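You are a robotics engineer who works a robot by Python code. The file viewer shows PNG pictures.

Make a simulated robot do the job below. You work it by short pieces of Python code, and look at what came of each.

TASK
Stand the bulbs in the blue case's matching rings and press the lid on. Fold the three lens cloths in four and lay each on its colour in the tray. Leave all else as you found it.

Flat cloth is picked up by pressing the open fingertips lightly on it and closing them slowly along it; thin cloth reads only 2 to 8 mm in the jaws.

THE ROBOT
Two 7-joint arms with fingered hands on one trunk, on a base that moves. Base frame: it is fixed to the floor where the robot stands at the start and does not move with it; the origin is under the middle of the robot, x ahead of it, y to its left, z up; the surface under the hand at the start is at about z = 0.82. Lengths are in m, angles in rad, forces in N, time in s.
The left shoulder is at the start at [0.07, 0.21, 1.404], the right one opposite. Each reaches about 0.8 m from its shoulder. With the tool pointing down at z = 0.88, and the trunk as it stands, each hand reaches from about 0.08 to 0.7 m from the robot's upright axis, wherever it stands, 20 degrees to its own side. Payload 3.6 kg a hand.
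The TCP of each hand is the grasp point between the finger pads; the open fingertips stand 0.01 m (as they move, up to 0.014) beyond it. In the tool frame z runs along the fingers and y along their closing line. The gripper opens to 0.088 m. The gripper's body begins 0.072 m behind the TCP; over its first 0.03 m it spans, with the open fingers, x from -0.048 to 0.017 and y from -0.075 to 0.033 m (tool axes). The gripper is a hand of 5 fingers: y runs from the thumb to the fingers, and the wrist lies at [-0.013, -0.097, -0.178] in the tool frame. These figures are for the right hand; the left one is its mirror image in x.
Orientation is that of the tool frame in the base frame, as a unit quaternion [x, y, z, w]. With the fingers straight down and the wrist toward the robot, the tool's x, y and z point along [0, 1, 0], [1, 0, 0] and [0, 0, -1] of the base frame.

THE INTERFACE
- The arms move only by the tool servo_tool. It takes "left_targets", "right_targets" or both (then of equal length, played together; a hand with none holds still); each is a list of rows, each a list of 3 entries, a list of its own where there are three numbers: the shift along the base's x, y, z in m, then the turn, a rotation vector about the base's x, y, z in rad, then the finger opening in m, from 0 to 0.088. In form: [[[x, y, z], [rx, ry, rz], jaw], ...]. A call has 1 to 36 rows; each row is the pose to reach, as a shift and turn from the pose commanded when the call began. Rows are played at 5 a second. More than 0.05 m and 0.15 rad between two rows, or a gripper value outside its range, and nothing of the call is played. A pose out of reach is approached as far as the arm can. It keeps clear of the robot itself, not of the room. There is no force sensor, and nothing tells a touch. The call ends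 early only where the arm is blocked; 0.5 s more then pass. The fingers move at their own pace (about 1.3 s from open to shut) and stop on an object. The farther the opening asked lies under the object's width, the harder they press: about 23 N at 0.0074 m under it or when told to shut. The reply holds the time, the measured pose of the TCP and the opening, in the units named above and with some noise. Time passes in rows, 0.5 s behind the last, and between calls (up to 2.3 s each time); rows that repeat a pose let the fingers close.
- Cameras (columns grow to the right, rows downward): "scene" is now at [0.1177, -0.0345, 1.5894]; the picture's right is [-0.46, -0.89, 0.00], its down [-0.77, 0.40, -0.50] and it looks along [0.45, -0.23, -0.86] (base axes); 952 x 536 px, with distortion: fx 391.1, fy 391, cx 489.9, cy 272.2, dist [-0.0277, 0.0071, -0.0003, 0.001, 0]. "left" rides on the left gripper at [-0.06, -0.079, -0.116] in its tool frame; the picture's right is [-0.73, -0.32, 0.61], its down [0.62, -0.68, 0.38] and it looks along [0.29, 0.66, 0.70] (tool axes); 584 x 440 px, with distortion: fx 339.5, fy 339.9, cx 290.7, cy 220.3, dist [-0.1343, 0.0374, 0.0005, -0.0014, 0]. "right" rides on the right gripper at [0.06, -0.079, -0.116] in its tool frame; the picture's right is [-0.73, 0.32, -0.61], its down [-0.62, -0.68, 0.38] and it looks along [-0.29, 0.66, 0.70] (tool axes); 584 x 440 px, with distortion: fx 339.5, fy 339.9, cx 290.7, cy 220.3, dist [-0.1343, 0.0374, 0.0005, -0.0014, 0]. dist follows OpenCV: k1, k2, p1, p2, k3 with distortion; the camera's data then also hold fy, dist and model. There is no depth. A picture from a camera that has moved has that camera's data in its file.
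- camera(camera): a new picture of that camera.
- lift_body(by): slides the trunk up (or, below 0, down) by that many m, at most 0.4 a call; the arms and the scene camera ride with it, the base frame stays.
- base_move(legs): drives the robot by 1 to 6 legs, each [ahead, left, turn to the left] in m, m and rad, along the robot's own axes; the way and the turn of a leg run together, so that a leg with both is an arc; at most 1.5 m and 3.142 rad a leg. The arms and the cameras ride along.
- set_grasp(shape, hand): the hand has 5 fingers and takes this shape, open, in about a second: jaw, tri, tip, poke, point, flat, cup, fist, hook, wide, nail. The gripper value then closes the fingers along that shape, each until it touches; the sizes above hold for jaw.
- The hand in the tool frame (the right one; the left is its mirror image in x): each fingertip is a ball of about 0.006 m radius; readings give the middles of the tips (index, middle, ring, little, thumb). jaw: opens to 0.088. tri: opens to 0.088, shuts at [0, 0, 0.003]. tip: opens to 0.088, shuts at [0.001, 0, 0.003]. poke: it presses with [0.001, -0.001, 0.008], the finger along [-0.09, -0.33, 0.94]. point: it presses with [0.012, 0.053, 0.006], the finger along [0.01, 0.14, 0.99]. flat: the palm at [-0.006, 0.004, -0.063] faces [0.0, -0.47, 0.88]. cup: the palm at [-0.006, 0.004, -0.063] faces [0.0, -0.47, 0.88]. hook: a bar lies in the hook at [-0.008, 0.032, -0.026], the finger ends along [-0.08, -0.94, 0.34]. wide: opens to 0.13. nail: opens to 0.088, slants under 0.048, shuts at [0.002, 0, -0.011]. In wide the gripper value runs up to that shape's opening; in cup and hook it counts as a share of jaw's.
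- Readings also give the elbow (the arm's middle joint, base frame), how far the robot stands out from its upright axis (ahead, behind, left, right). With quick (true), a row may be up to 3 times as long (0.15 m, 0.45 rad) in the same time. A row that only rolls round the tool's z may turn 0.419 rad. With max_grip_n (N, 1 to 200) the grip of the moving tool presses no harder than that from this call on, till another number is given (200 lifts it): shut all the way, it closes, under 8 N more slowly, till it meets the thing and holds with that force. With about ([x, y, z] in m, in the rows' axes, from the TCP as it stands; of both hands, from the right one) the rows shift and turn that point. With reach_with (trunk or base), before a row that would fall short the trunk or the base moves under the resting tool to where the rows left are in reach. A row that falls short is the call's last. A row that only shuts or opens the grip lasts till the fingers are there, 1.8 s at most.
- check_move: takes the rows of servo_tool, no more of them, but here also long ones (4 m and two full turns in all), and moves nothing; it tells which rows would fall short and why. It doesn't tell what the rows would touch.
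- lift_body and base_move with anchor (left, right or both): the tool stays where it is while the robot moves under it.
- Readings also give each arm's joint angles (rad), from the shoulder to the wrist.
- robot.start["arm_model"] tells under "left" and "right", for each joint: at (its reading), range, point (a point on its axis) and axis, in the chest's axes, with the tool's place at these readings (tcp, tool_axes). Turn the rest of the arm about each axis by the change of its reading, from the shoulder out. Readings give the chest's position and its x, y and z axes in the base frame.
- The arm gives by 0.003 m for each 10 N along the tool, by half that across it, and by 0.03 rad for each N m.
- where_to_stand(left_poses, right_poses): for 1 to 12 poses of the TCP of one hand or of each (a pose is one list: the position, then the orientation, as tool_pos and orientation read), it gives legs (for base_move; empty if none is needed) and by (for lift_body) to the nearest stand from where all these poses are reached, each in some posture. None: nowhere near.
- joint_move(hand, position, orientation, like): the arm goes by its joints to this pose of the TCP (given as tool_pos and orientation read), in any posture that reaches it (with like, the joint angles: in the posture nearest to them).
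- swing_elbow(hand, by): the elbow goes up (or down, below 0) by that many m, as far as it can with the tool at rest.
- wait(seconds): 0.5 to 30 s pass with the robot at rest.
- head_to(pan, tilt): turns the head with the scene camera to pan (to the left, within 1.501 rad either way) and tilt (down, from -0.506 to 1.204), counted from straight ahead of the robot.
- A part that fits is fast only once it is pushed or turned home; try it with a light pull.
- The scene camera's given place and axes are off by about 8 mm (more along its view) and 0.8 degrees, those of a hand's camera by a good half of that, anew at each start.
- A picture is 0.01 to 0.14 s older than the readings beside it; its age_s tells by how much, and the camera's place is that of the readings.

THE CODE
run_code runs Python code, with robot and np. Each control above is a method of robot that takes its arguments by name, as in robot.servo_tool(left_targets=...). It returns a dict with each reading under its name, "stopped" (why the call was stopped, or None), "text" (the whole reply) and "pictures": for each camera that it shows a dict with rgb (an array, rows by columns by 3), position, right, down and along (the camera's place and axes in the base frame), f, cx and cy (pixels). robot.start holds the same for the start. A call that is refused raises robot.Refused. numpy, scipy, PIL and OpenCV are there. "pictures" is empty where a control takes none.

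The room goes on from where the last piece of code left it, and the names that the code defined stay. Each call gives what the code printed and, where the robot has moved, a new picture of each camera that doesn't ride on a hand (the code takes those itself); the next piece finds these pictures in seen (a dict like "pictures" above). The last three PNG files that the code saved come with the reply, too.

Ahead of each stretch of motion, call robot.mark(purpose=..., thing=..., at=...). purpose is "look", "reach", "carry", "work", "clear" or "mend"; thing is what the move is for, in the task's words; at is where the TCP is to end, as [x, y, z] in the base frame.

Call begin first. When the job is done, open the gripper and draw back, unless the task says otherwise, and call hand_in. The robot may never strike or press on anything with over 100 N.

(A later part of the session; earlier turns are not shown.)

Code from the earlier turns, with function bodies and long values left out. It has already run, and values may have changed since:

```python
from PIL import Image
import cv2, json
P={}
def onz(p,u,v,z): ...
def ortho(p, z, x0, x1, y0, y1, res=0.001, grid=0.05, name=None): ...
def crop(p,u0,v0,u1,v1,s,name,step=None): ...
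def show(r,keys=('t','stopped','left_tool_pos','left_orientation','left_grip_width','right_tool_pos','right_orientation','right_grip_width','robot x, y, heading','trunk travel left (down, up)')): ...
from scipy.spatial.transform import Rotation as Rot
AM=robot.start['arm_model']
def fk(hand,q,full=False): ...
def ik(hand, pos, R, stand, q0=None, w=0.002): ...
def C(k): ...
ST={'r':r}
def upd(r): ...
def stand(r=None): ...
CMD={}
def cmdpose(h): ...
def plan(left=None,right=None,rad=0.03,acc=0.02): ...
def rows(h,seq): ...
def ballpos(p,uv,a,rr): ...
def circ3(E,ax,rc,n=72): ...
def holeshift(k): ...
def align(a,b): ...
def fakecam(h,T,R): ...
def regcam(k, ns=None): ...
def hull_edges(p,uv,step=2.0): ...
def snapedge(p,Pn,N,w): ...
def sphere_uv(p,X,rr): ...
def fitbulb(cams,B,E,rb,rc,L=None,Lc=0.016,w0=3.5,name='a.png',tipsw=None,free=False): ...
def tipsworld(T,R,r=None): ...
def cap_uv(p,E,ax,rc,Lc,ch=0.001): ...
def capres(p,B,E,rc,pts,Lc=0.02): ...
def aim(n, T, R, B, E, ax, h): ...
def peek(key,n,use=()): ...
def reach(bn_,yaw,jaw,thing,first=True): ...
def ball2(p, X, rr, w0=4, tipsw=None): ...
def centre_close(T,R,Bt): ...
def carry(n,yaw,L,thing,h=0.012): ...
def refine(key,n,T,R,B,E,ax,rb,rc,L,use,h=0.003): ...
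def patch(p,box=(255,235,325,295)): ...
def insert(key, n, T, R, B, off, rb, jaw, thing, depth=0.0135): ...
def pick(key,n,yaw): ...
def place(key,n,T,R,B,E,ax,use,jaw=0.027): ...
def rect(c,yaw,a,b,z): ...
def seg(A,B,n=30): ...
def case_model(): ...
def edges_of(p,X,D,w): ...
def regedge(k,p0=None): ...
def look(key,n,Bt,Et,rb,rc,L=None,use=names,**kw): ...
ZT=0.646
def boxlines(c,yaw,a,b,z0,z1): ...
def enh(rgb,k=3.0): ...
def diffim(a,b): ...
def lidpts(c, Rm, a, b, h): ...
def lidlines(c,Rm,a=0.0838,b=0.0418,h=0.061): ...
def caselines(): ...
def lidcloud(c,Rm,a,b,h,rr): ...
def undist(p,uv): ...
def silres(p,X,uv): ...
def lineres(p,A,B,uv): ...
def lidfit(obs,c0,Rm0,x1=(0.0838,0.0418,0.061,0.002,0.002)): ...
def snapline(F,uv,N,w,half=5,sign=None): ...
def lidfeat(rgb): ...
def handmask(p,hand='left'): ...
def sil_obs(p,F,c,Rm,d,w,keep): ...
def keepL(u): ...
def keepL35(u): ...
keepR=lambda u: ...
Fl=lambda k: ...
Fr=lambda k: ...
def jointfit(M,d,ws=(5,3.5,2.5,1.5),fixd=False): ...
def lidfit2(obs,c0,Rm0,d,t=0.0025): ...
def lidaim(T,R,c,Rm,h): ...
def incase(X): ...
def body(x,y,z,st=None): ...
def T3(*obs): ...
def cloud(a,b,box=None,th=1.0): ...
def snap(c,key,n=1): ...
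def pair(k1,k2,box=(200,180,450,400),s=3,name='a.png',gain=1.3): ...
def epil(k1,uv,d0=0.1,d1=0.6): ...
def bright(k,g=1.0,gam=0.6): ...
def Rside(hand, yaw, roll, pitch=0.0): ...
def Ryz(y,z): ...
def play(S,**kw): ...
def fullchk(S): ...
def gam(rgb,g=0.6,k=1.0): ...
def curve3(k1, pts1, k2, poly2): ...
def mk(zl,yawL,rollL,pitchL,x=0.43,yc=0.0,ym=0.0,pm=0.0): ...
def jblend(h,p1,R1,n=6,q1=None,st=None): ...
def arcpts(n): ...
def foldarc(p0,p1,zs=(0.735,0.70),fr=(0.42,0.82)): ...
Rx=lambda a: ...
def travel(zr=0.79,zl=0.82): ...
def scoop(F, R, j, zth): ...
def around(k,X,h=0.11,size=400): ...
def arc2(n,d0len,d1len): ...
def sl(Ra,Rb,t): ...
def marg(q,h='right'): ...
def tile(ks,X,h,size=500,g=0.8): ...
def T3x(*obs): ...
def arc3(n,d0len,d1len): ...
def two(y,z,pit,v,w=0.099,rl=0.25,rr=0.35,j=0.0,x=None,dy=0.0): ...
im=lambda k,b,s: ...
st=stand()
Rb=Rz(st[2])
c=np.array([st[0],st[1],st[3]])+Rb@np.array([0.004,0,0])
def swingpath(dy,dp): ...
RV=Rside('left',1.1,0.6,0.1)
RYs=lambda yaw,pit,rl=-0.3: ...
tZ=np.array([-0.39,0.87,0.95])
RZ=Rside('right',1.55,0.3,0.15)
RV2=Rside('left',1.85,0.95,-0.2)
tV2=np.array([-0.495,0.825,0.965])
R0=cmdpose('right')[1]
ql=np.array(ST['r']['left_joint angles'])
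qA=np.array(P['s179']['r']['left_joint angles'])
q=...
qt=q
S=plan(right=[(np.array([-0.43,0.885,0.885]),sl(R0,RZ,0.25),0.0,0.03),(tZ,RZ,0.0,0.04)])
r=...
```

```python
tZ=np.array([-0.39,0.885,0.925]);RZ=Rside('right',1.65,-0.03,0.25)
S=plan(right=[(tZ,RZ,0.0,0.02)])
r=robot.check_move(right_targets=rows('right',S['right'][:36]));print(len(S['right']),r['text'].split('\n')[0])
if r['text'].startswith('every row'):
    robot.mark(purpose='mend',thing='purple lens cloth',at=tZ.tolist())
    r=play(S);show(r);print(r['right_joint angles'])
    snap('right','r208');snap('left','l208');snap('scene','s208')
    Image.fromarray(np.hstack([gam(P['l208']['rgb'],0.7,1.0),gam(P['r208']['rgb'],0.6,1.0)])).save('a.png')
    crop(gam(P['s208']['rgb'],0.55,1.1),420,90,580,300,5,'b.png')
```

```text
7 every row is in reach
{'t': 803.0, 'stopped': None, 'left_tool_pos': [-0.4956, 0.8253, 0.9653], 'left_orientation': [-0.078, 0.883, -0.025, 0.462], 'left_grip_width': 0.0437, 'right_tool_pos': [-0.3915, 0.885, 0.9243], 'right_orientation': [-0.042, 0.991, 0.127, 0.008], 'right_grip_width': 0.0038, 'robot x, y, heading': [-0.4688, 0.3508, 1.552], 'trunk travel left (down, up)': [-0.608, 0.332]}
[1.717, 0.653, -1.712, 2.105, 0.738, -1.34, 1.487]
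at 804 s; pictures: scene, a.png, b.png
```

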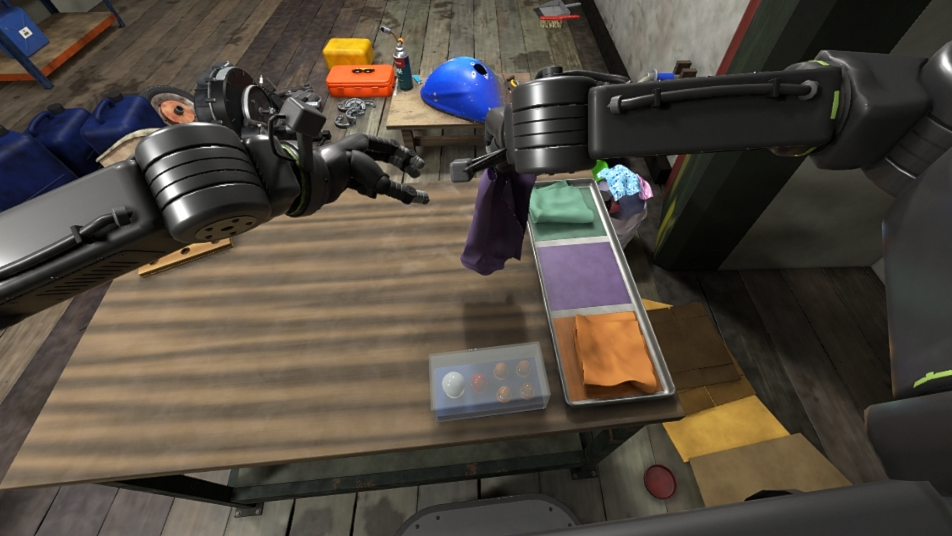

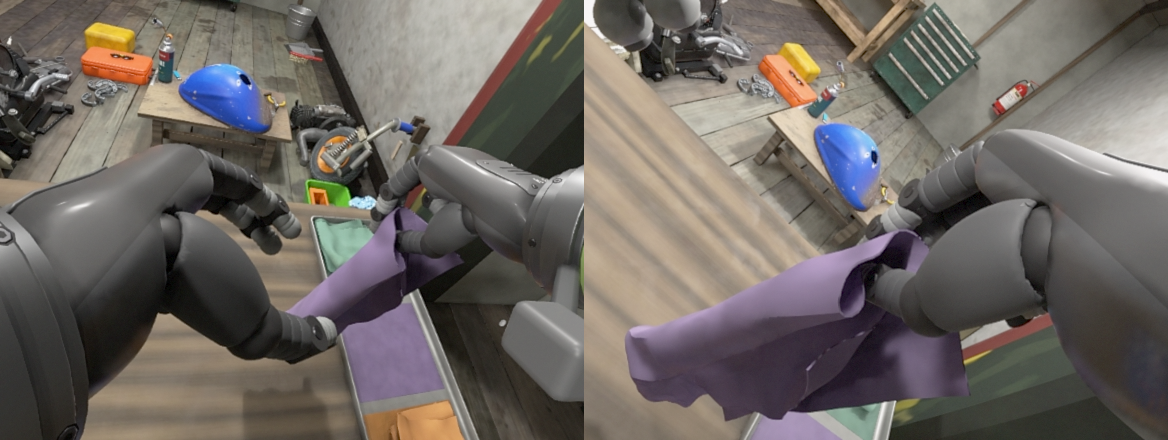

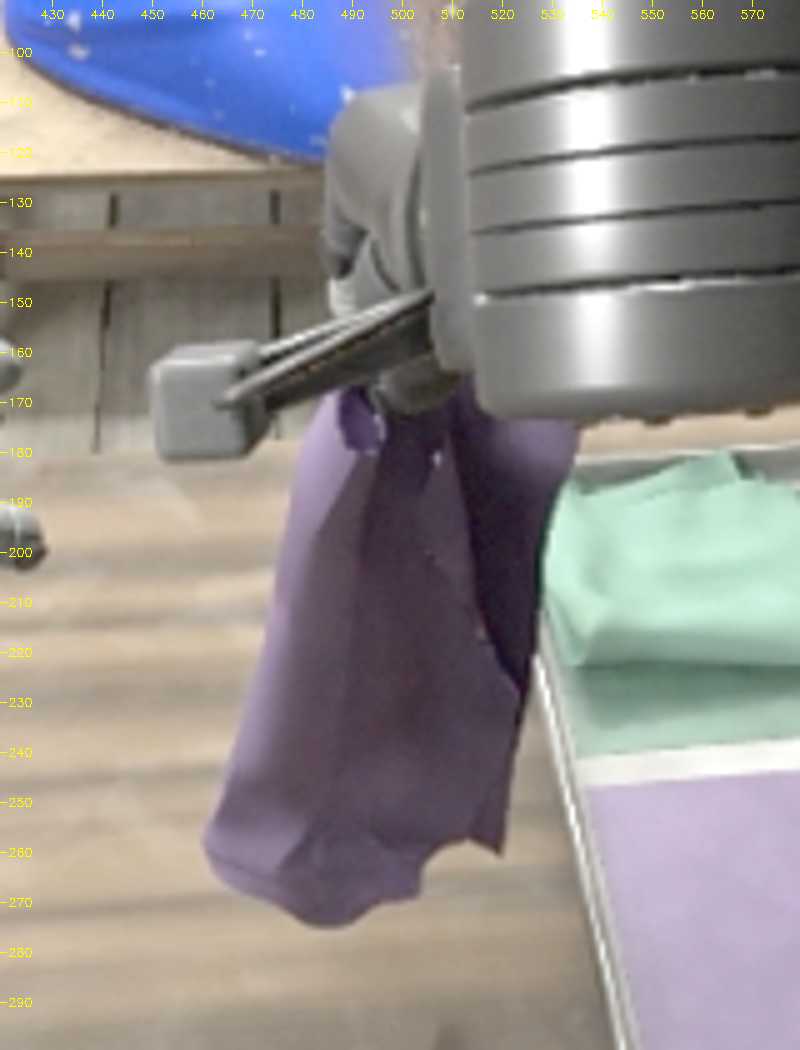

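```python
R0=cmdpose('right')[1]
WR=[(np.array([-0.43,0.89,0.915]),RYs(2.3,0.2,0.3),0.0,0.04),(np.array([-0.495,0.89,0.888]),RYs(3.15,0.15,0.32),0.0,0.035),(np.array([-0.485,0.889,0.852]),RYs(3.2,0.15,0.32),0.0,0.012),(np.array([-0.425,0.888,0.795]),RYs(3.25,0.2,0.28),0.0,0.015),(np.array([-0.35,0.887,0.748]),RYs(3.28,0.25,0.22),0.0,0.015)]
tV=np.array([-0.68,0.80,0.86]);RV=Rside('left',1.25,0.55,0.0)
WL=[(np.array([-0.60,0.81,0.92]),sl(RV2,RV,0.5),0.045,0.04)]+[(tV,RV,0.045,0.04)]*4
S=plan(left=WL,right=WR,rad=0.015)
r=robot.check_move(left_targets=rows('left',S['left'][:36]),right_targets=rows('right',S['right'][:36]));print(len(S['left']),r['text'].split('\n')[0])
if r['text'].startswith('every row'):
    robot.mark(purpose='carry',thing='purple lens cloth',at=WR[-1][0].tolist())
    r=play(S);show(r);print(r['chest position'])
    snap('right','r209');snap('left','l209');snap('scene','s209')
    Image.fromarray(np.hstack([gam(P['l209']['rgb'],0.7,1.0),gam(P['r209']['rgb'],0.6,1.0)])).save('a.png')
    ortho(P['s209'],ZT,-0.65,-0.1,0.72,1.1,0.0006,0.05,'b.png')
```

```text
31 every row is in reach
{'t': 810.7, 'stopped': None, 'left_tool_pos': [-0.6797, 0.7989, 0.8612], 'left_orientation': [0.152, 0.949, -0.045, 0.272], 'left_grip_width': 0.0437, 'right_tool_pos': [-0.352, 0.8868, 0.7482], 'right_orientation': [0.735, -0.657, 0.003, 0.168], 'right_grip_width': 0.0038, 'robot x, y, heading': [-0.4688, 0.3508, 1.552], 'trunk travel left (down, up)': [-0.608, 0.332]}
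[-0.4695, 0.3552, 1.0729]
at 811 s; pictures: scene, a.png, b.png
```

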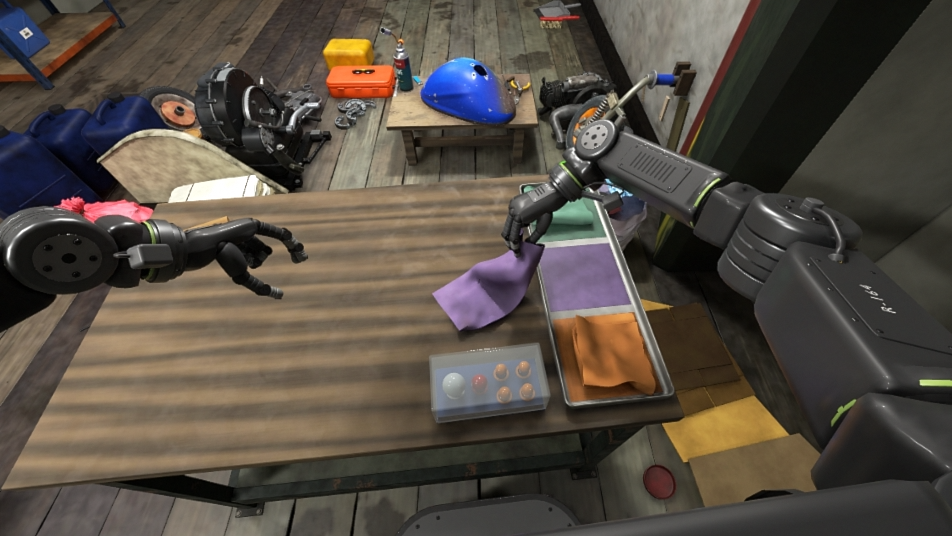

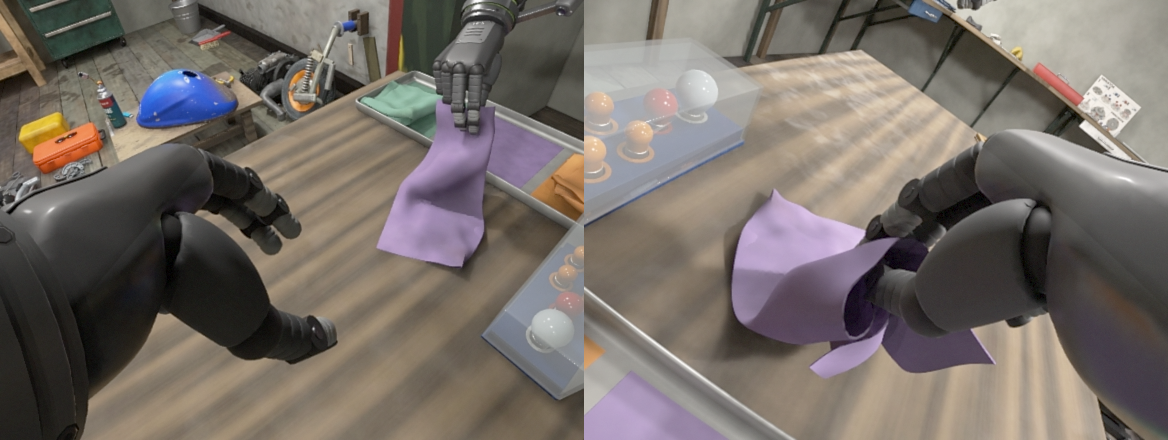

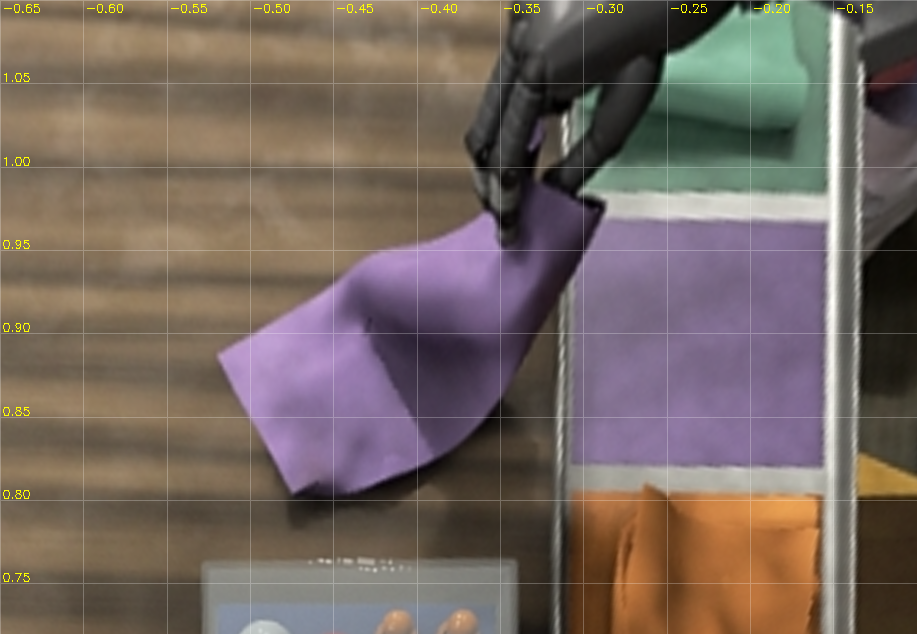

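```python
WR=[(np.array([-0.30,0.90,0.746]),RYs(3.12,0.3,0.2),0.0,0.014),(np.array([-0.225,0.897,0.745]),RYs(2.98,0.35,0.15),0.0,0.016)]
S=plan(right=WR,rad=0.02)
r=robot.check_move(right_targets=rows('right',S['right'][:36]));print(len(S['right']),r['text'].split('\n')[0])
if r['text'].startswith('every row'):
    robot.mark(purpose='carry',thing='purple lens cloth',at=[-0.125,0.886,0.745])
    r=play(S);show(r);print(r['chest position'])
    snap('right','r210');snap('left','l210');snap('scene','s210')
    Image.fromarray(np.hstack([gam(P['l210']['rgb'],0.7,1.0),gam(P['r210']['rgb'],0.6,1.0)])).save('a.png')
    ortho(P['s210'],ZT,-0.55,-0.05,0.72,1.1,0.0006,0.05,'b.png')
```

```text
10 every row is in reach
{'t': 813.4, 'stopped': None, 'left_tool_pos': [-0.6793, 0.799, 0.8612], 'left_orientation': [0.154, 0.949, -0.044, 0.272], 'left_grip_width': 0.0437, 'right_tool_pos': [-0.2264, 0.8962, 0.7432], 'right_orientation': [-0.628, 0.755, 0.082, -0.172], 'right_grip_width': 0.0038, 'robot x, y, heading': [-0.4688, 0.3508, 1.552], 'trunk travel left (down, up)': [-0.608, 0.332]}
[-0.469, 0.3551, 1.073]
at 814 s; pictures: scene, a.png, b.png
```

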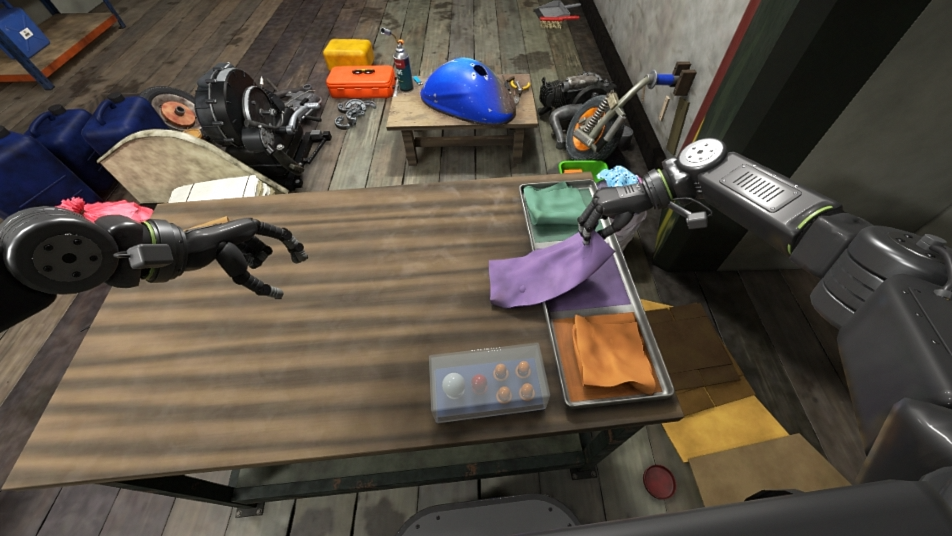

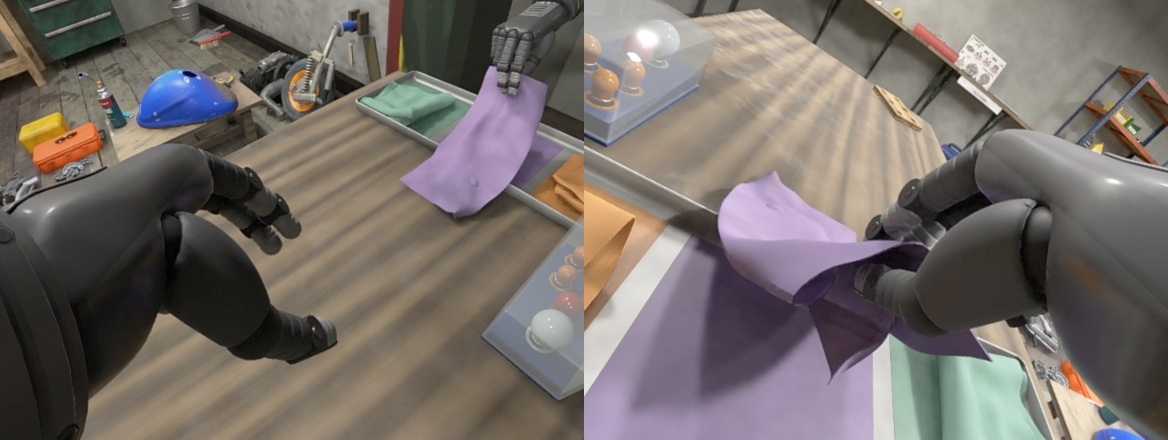

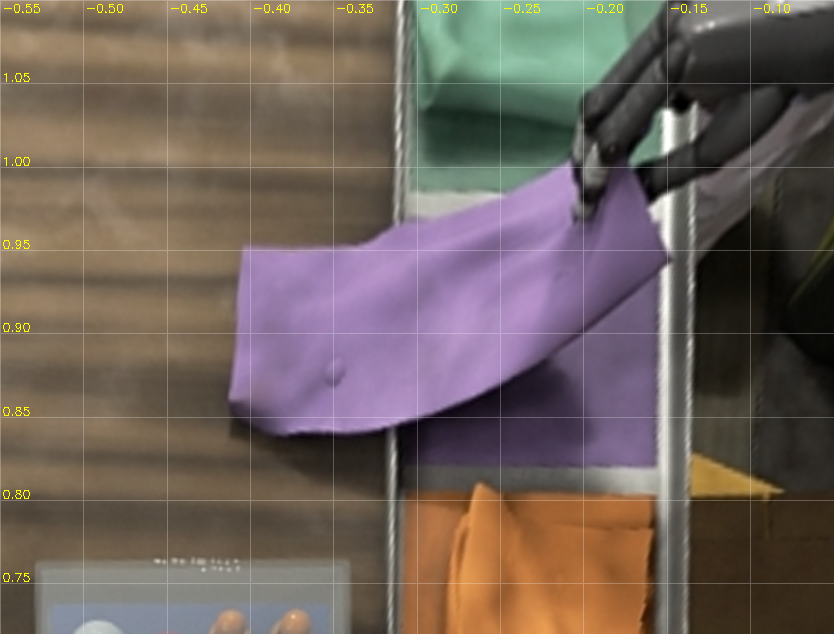

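```python
WR=[(np.array([-0.17,0.892,0.744]),RYs(3.02,0.35,0.12),0.0,0.016),(np.array([-0.113,0.888,0.742]),RYs(3.05,0.3,0.08),0.0,0.01)]
S=plan(right=WR,rad=0.02)
r=robot.check_move(right_targets=rows('right',S['right'][:36]));print(len(S['right']),r['text'].split('\n')[0])
if r['text'].startswith('every row'):
    r=play(S);show(r);print(r['chest position'])
    snap('right','r211');snap('left','l211');snap('scene','s211')
    Image.fromarray(np.hstack([im('l211',(364,10,584,230),3),cv2.resize(gam(P['r211']['rgb'],0.6,1.0),(876,660))])).save('a.png')
    ortho(P['s211'],0.65,-0.45,0.0,0.72,1.1,0.0005,0.05,'b.png')
```

```text
10 right hand would fall short: row 9, 10 (row 9: joint 5, 6 at its end (1 is at the shoulder); short by 0.011 m and 0.017 rad; no clear posture reaches the last pose from here; it does with the base 0.1 m ahead and 0.0 to the left; it does with the tool turned by [0.244, -0.035, -0.07] rad about the base axes; with reach_with the robot looks for a place from which the rows are in reach)
at 814 s; pictures: scene
```

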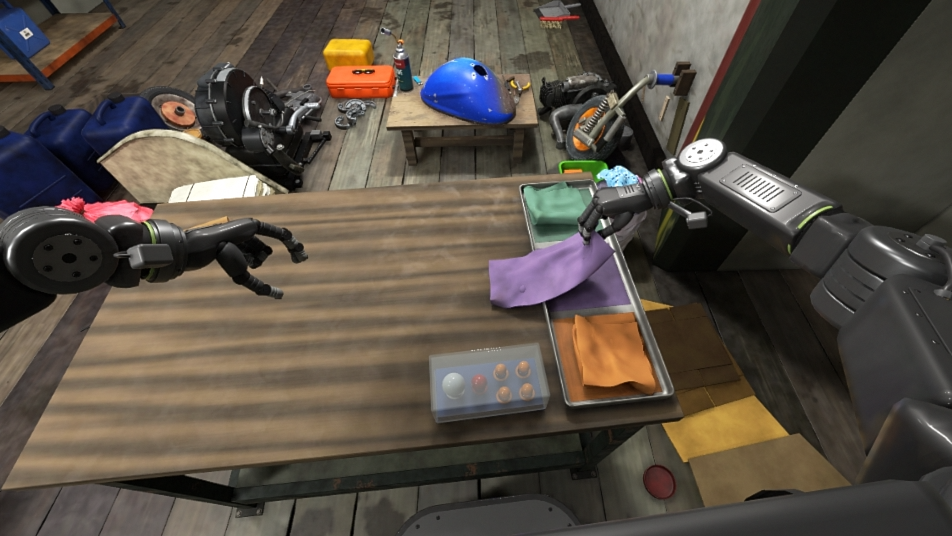

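```python
WR=[(np.array([-0.17,0.892,0.744]),RYs(3.02,0.2,0.1),0.0,0.016),(np.array([-0.113,0.888,0.742]),RYs(3.05,0.0,0.06),0.0,0.01)]
WF=[(np.array([-0.17,0.888,0.752]),RYs(3.1,-0.2,0.05),0.0,0.018),(np.array([-0.235,0.888,0.712]),RYs(3.14,-0.45,0.03),0.0,0.015),(np.array([-0.266,0.888,0.678]),RYs(3.14,-0.6,0.0),0.0,0.01)]
S2=plan(right=WR+WF,rad=0.02)
r=robot.check_move(right_targets=rows('right',S2['right'][:36]));print(len(S2['right']),r['text'].split('\n')[0])
S=plan(right=WR,rad=0.02)
r=robot.check_move(right_targets=rows('right',S['right'][:36]));print(len(S['right']),r['text'].split('\n')[0])
if r['text'].startswith('every row'):
    r=play(S);show(r);print(r['chest position'])
    snap('right','r211');snap('left','l211');snap('scene','s211')
    Image.fromarray(np.hstack([im('l211',(364,10,584,230),3),cv2.resize(gam(P['r211']['rgb'],0.6,1.0),(876,660))])).save('a.png')
    ortho(P['s211'],0.65,-0.45,0.0,0.72,1.1,0.0005,0.05,'b.png')
```

```text
27 every row is in reach
12 every row is in reach
{'t': 816.8, 'stopped': None, 'left_tool_pos': [-0.6781, 0.7997, 0.8597], 'left_orientation': [0.154, 0.949, -0.044, 0.272], 'left_grip_width': 0.0437, 'right_tool_pos': [-0.1135, 0.888, 0.7425], 'right_orientation': [-0.674, 0.738, -0.024, -0.025], 'right_grip_width': 0.0038, 'robot x, y, heading': [-0.4688, 0.3508, 1.552], 'trunk travel left (down, up)': [-0.608, 0.332]}
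[-0.4694, 0.3537, 1.0704]
at 817 s; pictures: scene, a.png, b.png
```

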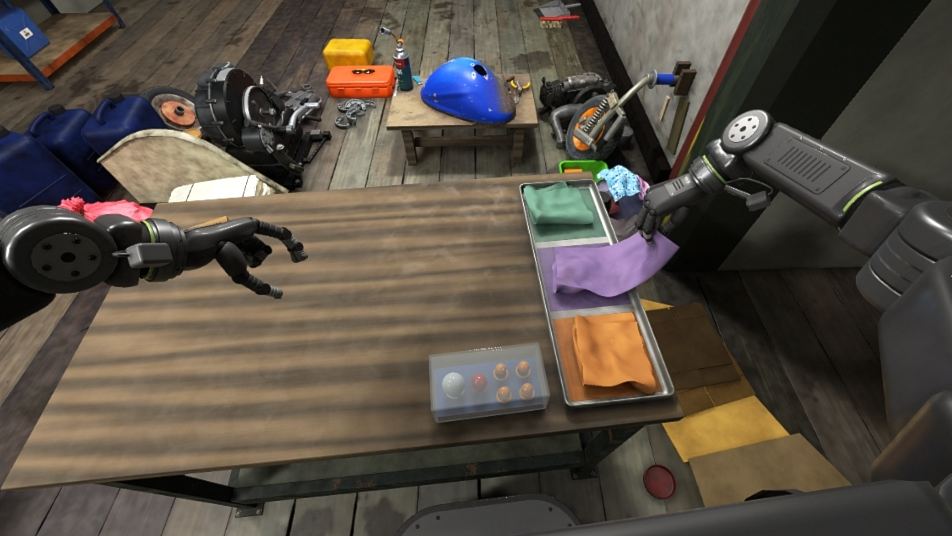

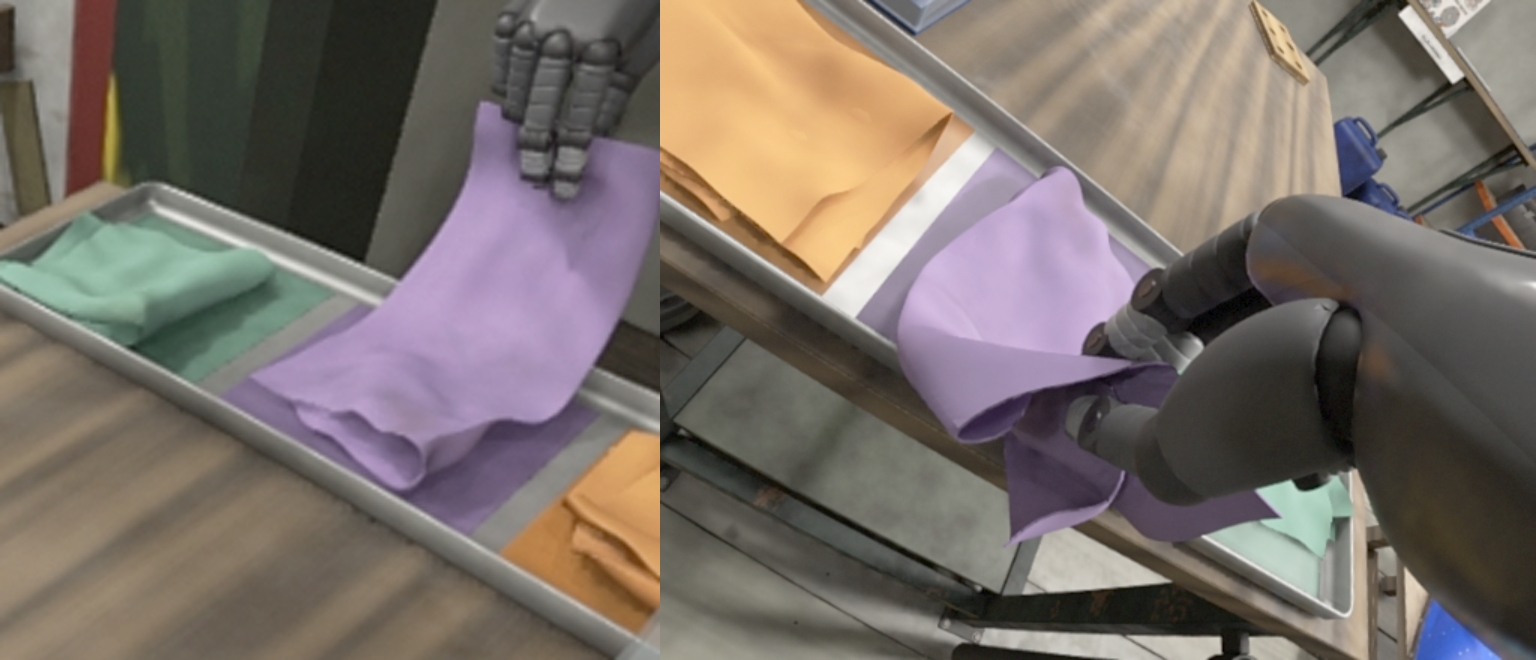

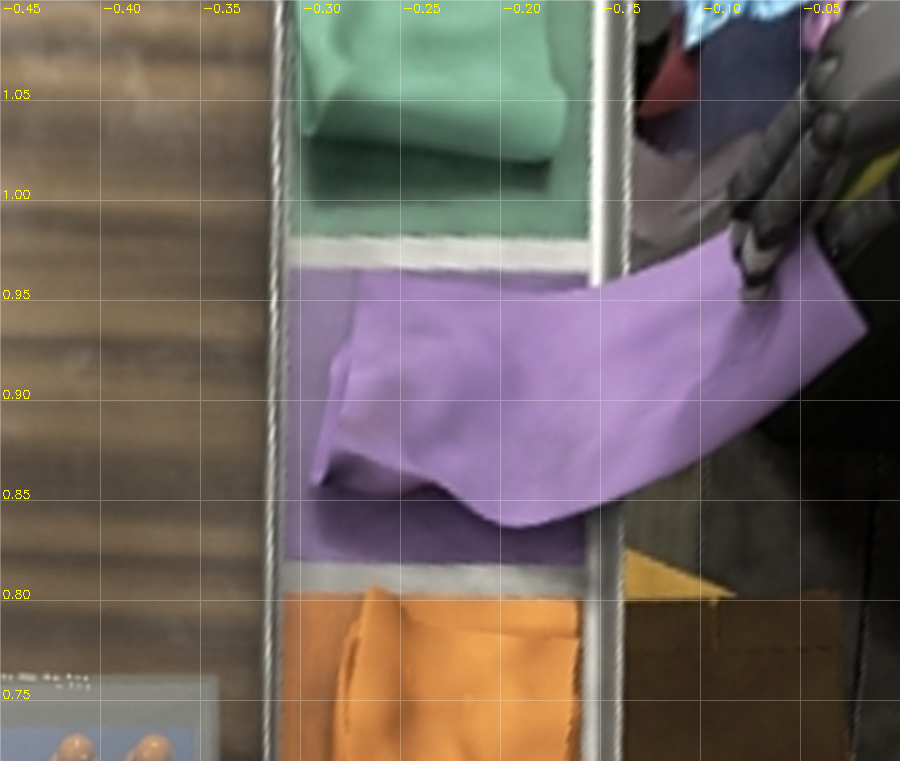

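```python
snap('left','l212');snap('right','r212');snap('scene','s212')
avg=lambda ks:np.mean([P[k]['rgb'].astype(float) for k in ks],0).astype(np.uint8)
crop(gam(avg(['l211','l212']),0.8,1.0),435,115,535,185,11,'a.png')
crop(gam(avg(['s211','s212']),0.8,1.0),540,235,620,305,12,'b.png')
crop(gam(P['l210']['rgb'],0.8,1.0),390,155,500,230,10,'c.png')
```

```text
at 817 s; pictures: a.png, b.png, c.png
```

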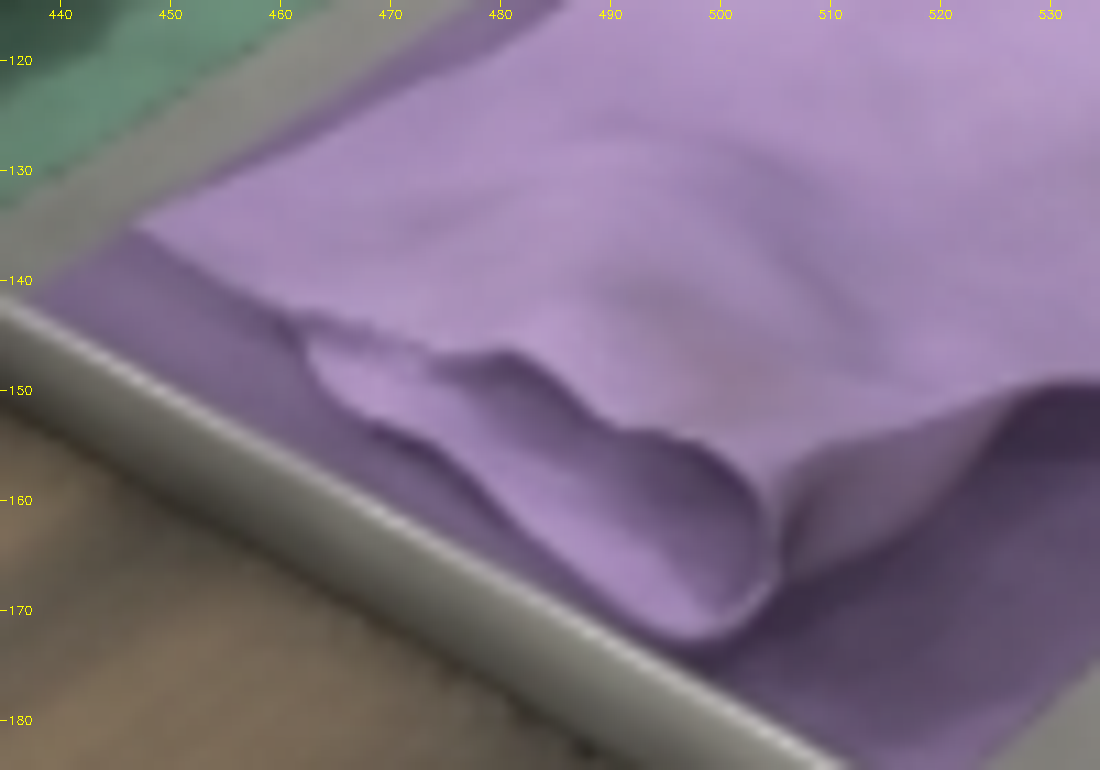

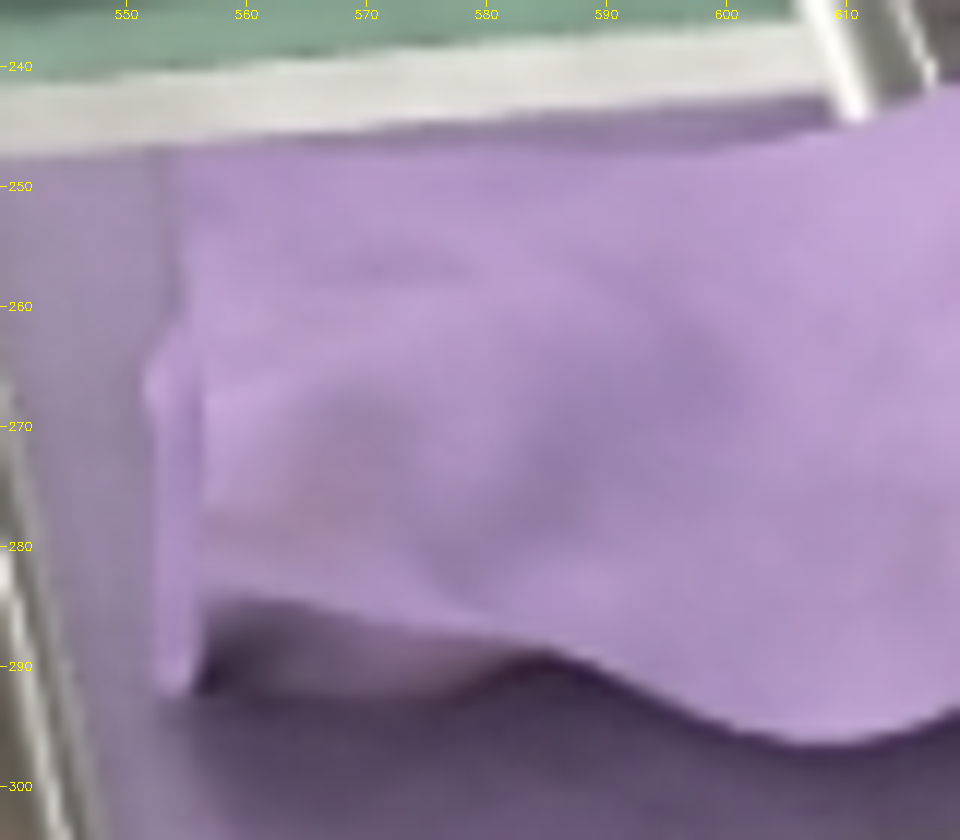

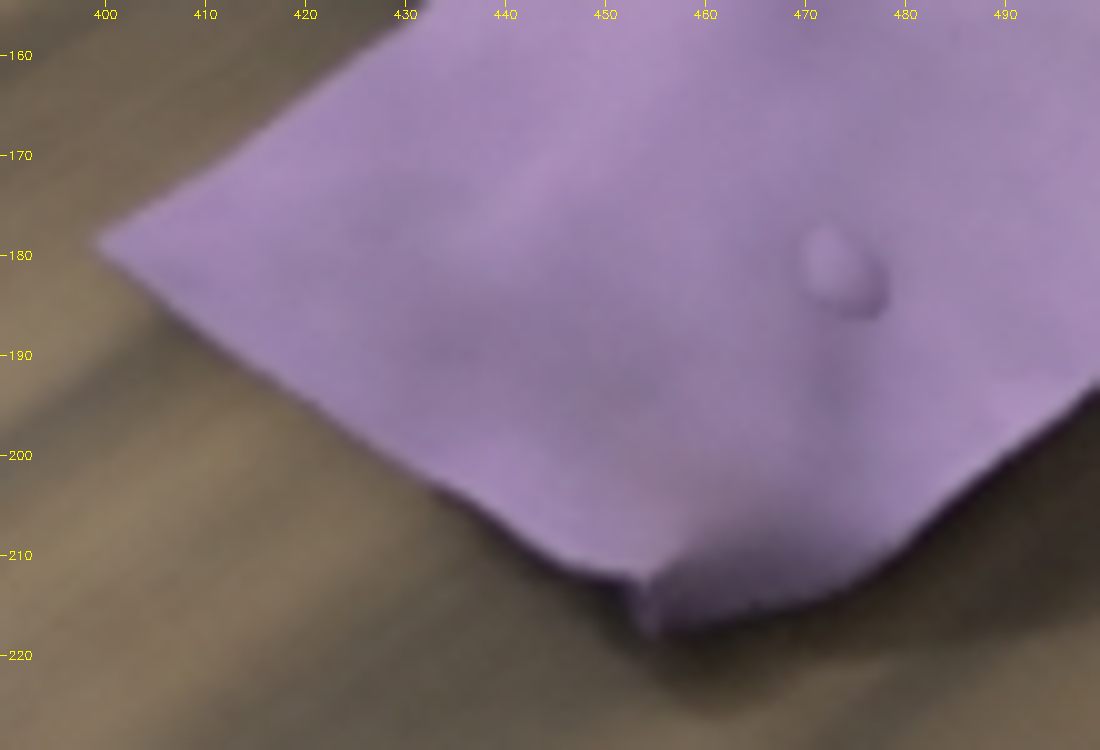

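```python
print('leg',onz(C('s212'),582,470,0),'lid',onz(C('s212'),659,481,0),'card',onz(C('s212'),690,460,0),onz(C('s212'),700,500,0),'base',onz(C('s212'),490,495,0.25))
st=stand();ql=np.array(ST['r']['left_joint angles']);qr=np.array(ST['r']['right_joint angles']);print(ql,qr)
for s_ in (st,(st[0],st[1],st[2],0.98),(-0.36,0.35,st[2],1.07),(-0.36,0.35,st[2],1.0)):
    o=[]
    for p,R in (((-0.345,0.845,0.70),Rside('left',0.2,-0.3,0.7)),((-0.38,0.845,0.72),Rside('left',0.1,-0.3,0.6)),((-0.19,0.845,0.68),Rside('left',0.1,-0.3,0.2)),((-0.19,0.845,0.68),Rside('left',0.1,-0.3,-0.1))):
        q,e,el=ik('left',p,R,s_,ql);o.append((round(float(e),3),marg(q,'left')))
    o.append('|')
    for p,R in (((-0.11,0.886,0.89),RYs(3.1,0.0,0.25)),((-0.33,0.886,0.70),RYs(3.14,-0.45,0.1)),((-0.34,0.925,0.68),RYs(3.14,-0.45,0.2)),((-0.38,0.925,0.72),RYs(3.14,-0.3,0.2)),((-0.19,0.925,0.68),RYs(3.14,0.3,0.2))):
        q,e,el=ik('right',p,R,s_,qr);o.append((round(float(e),3),marg(q)))
    print(s_,o)
```

```text
leg [-0.1674  0.6304  0.    ] lid [0.0462 0.5707 0.    ] card [0.1592 0.6114 0.    ] [0.1435 0.5077 0.    ] base [-0.4465  0.5785  0.25  ]
[ 1.134  1.424 -1.323  2.114  1.688 -0.649  0.436] [ 1.201  0.867 -1.421  0.915  2.131 -1.354 -1.597]
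(-0.4688, 0.3508, 1.552, 1.0704) [(0.0, 0.75), (0.0, 0.74), (0.0, 0.12), (0.011, 0.0), '|', (0.019, 0.0), (0.0, 0.29), (0.0, 0.07), (0.0, 0.12), (0.03, 0.0)]
(-0.4688, 0.3508, 1.552, 0.98) [(0.0, 0.87), (0.0, 0.8), (0.0, 0.21), (0.0, 0.02), '|', (0.038, 0.0), (0.0, 0.24), (0.0, 0.07), (0.0, 0.08), (0.018, 0.0)]
(-0.36, 0.35, 1.552, 1.07) [(0.0, 0.94), (0.0, 0.87), (0.0, 0.52), (0.0, 0.39), '|', (0.0, 0.0), (0.0, 0.27), (0.014, 0.09), (0.008, 0.07), (0.009, 0.0)]
(-0.36, 0.35, 1.552, 1.0) [(0.0, 0.81), (0.0, 0.64), (0.0, 0.57), (0.0, 0.43), '|', (0.005, 0.0), (0.0, 0.24), (0.001, 0.0), (0.0, 0.01), (0.0, 0.0)]
at 817 s; pictures: none, as the robot has not moved
```

```python
WR=[(np.array([-0.16,0.886,0.82]),RYs(3.0,-0.05,0.12),0.0,0.022),(np.array([-0.20,0.884,0.895]),RYs(2.95,-0.05,0.28),0.0,0.022)]
S=plan(right=WR,rad=0.02)
r=robot.check_move(right_targets=rows('right',S['right'][:36]));print(len(S['right']),r['text'].split('\n')[0])
if r['text'].startswith('every row'):
    robot.mark(purpose='mend',thing='purple lens cloth',at=[-0.12,0.886,0.895])
    r=play(S)
    r=upd(robot.base_move(legs=[[0.0,-0.08,0.0]]));CMD.clear();show(r)
    snap('right','r213');snap('left','l213');snap('scene','s213')
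    Image.fromarray(np.hstack([gam(P['l213']['rgb'],0.7,1.0),gam(P['r213']['rgb'],0.6,1.0)])).save('a.png')
    crop(gam(P['s213']['rgb'],0.55,1.1),520,90,720,300,5,'b.png')
```

```text
9 every row is in reach
{'t': 821.0, 'stopped': None, 'left_tool_pos': [-0.5996, 0.7987, 0.8612], 'left_orientation': [0.153, 0.949, -0.045, 0.272], 'left_grip_width': 0.0437, 'right_tool_pos': [-0.1211, 0.8812, 0.8949], 'right_orientation': [-0.632, 0.761, -0.11, -0.095], 'right_grip_width': 0.0038, 'robot x, y, heading': [-0.391, 0.3481, 1.552], 'trunk travel left (down, up)': [-0.608, 0.332]}
at 822 s; pictures: scene, a.png, b.png
```

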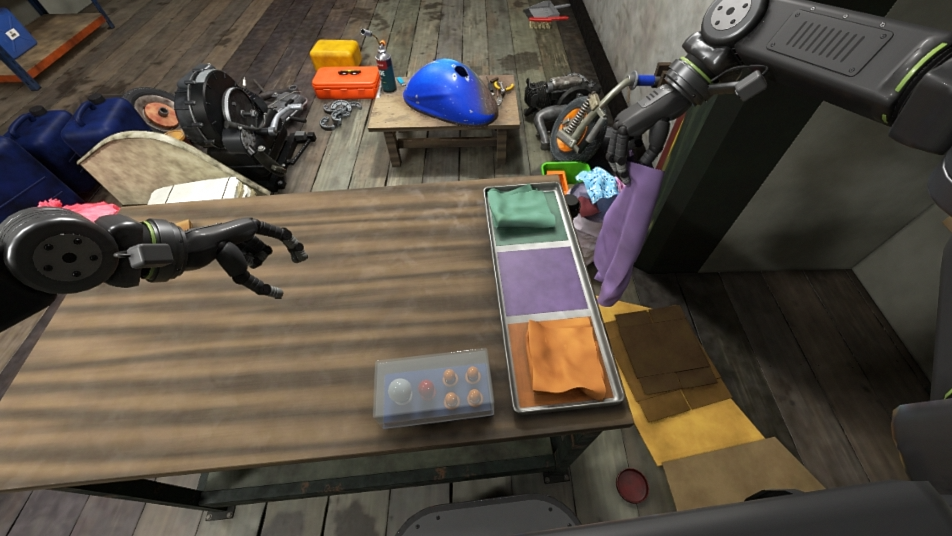

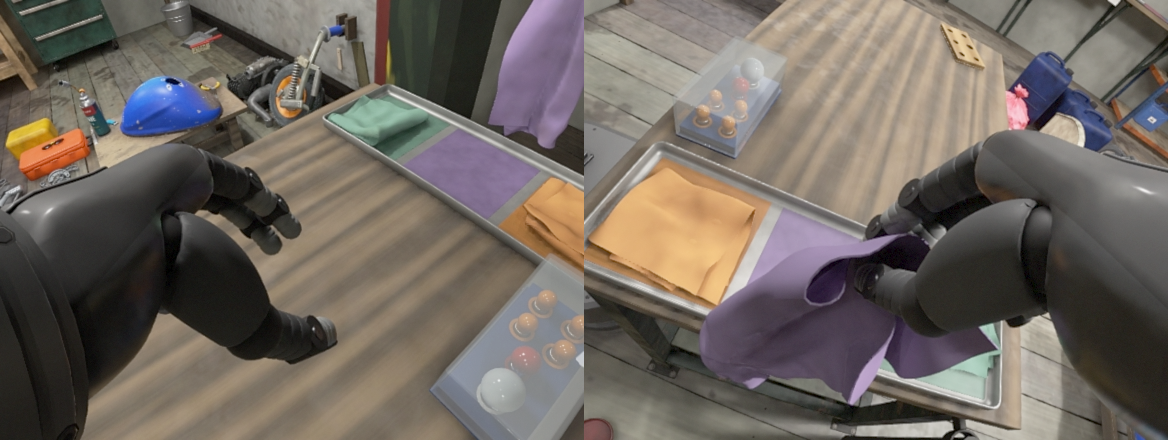

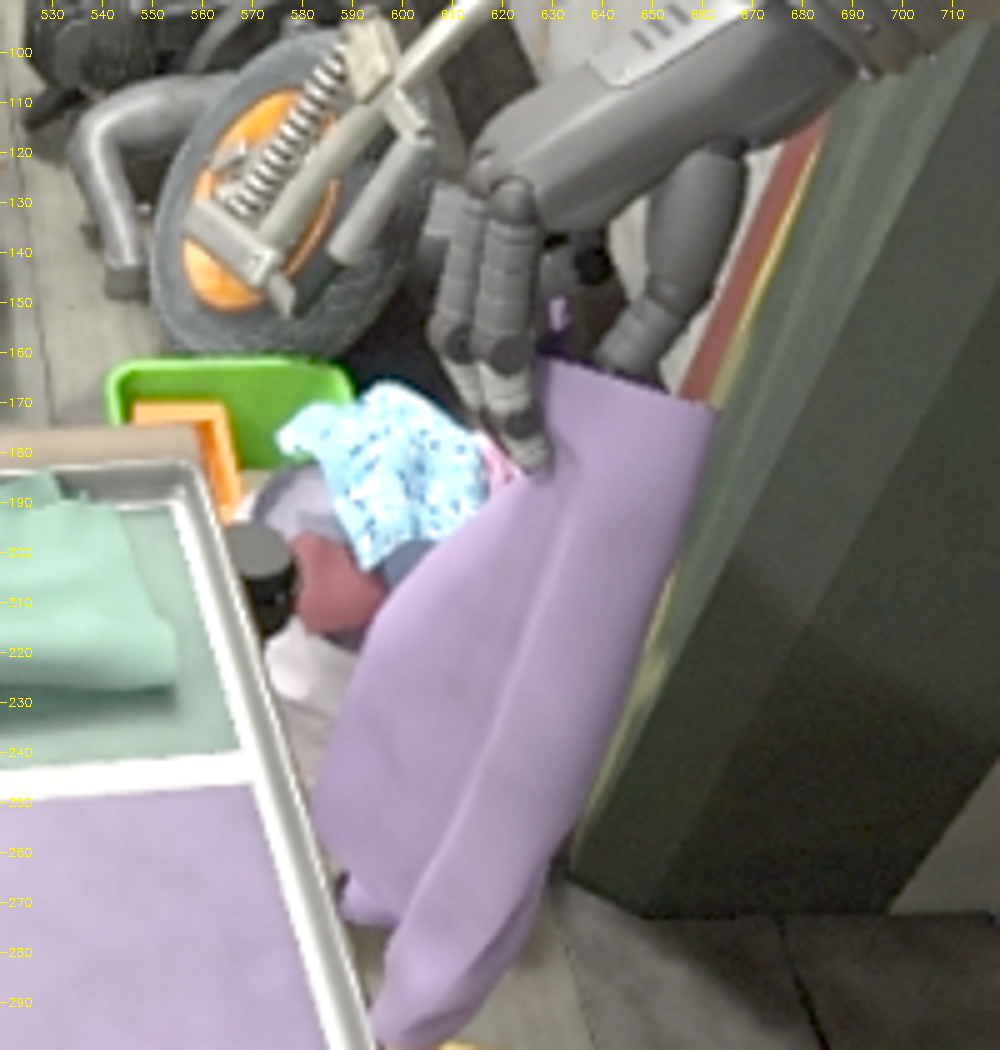

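```python
WR=[(np.array([-0.128,0.886,0.862]),RYs(3.0,-0.08,0.22),0.0,0.012),(np.array([-0.19,0.888,0.815]),RYs(3.08,-0.25,0.15),0.0,0.014),(np.array([-0.255,0.888,0.76]),RYs(3.14,-0.42,0.06),0.0,0.014),(np.array([-0.30,0.888,0.715]),RYs(3.14,-0.5,0.0),0.0,0.012)]
S=plan(right=WR,rad=0.02)
r=robot.check_move(right_targets=rows('right',S['right'][:36]));print(len(S['right']),r['text'].split('\n')[0])
if r['text'].startswith('every row'):
    robot.mark(purpose='carry',thing='purple lens cloth',at=WR[-1][0].tolist())
    r=play(S);show(r)
    snap('right','r214');snap('left','l214');snap('scene','s214')
    Image.fromarray(np.hstack([im('l214',(364,20,584,240),3),cv2.resize(gam(P['r214']['rgb'],0.6,1.0),(876,660))])).save('a.png')
    ortho(P['s214'],0.655,-0.45,0.0,0.72,1.1,0.0005,0.05,'b.png')
```

```text
20 every row is in reach
{'t': 828.6, 'stopped': None, 'left_tool_pos': [-0.5998, 0.7986, 0.861], 'left_orientation': [0.153, 0.949, -0.045, 0.272], 'left_grip_width': 0.0437, 'right_tool_pos': [-0.2992, 0.8886, 0.7136], 'right_orientation': [-0.683, 0.687, -0.177, 0.173], 'right_grip_width': 0.0038, 'robot x, y, heading': [-0.391, 0.3481, 1.552], 'trunk travel left (down, up)': [-0.608, 0.332]}
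at 829 s; pictures: scene, a.png, b.png
```

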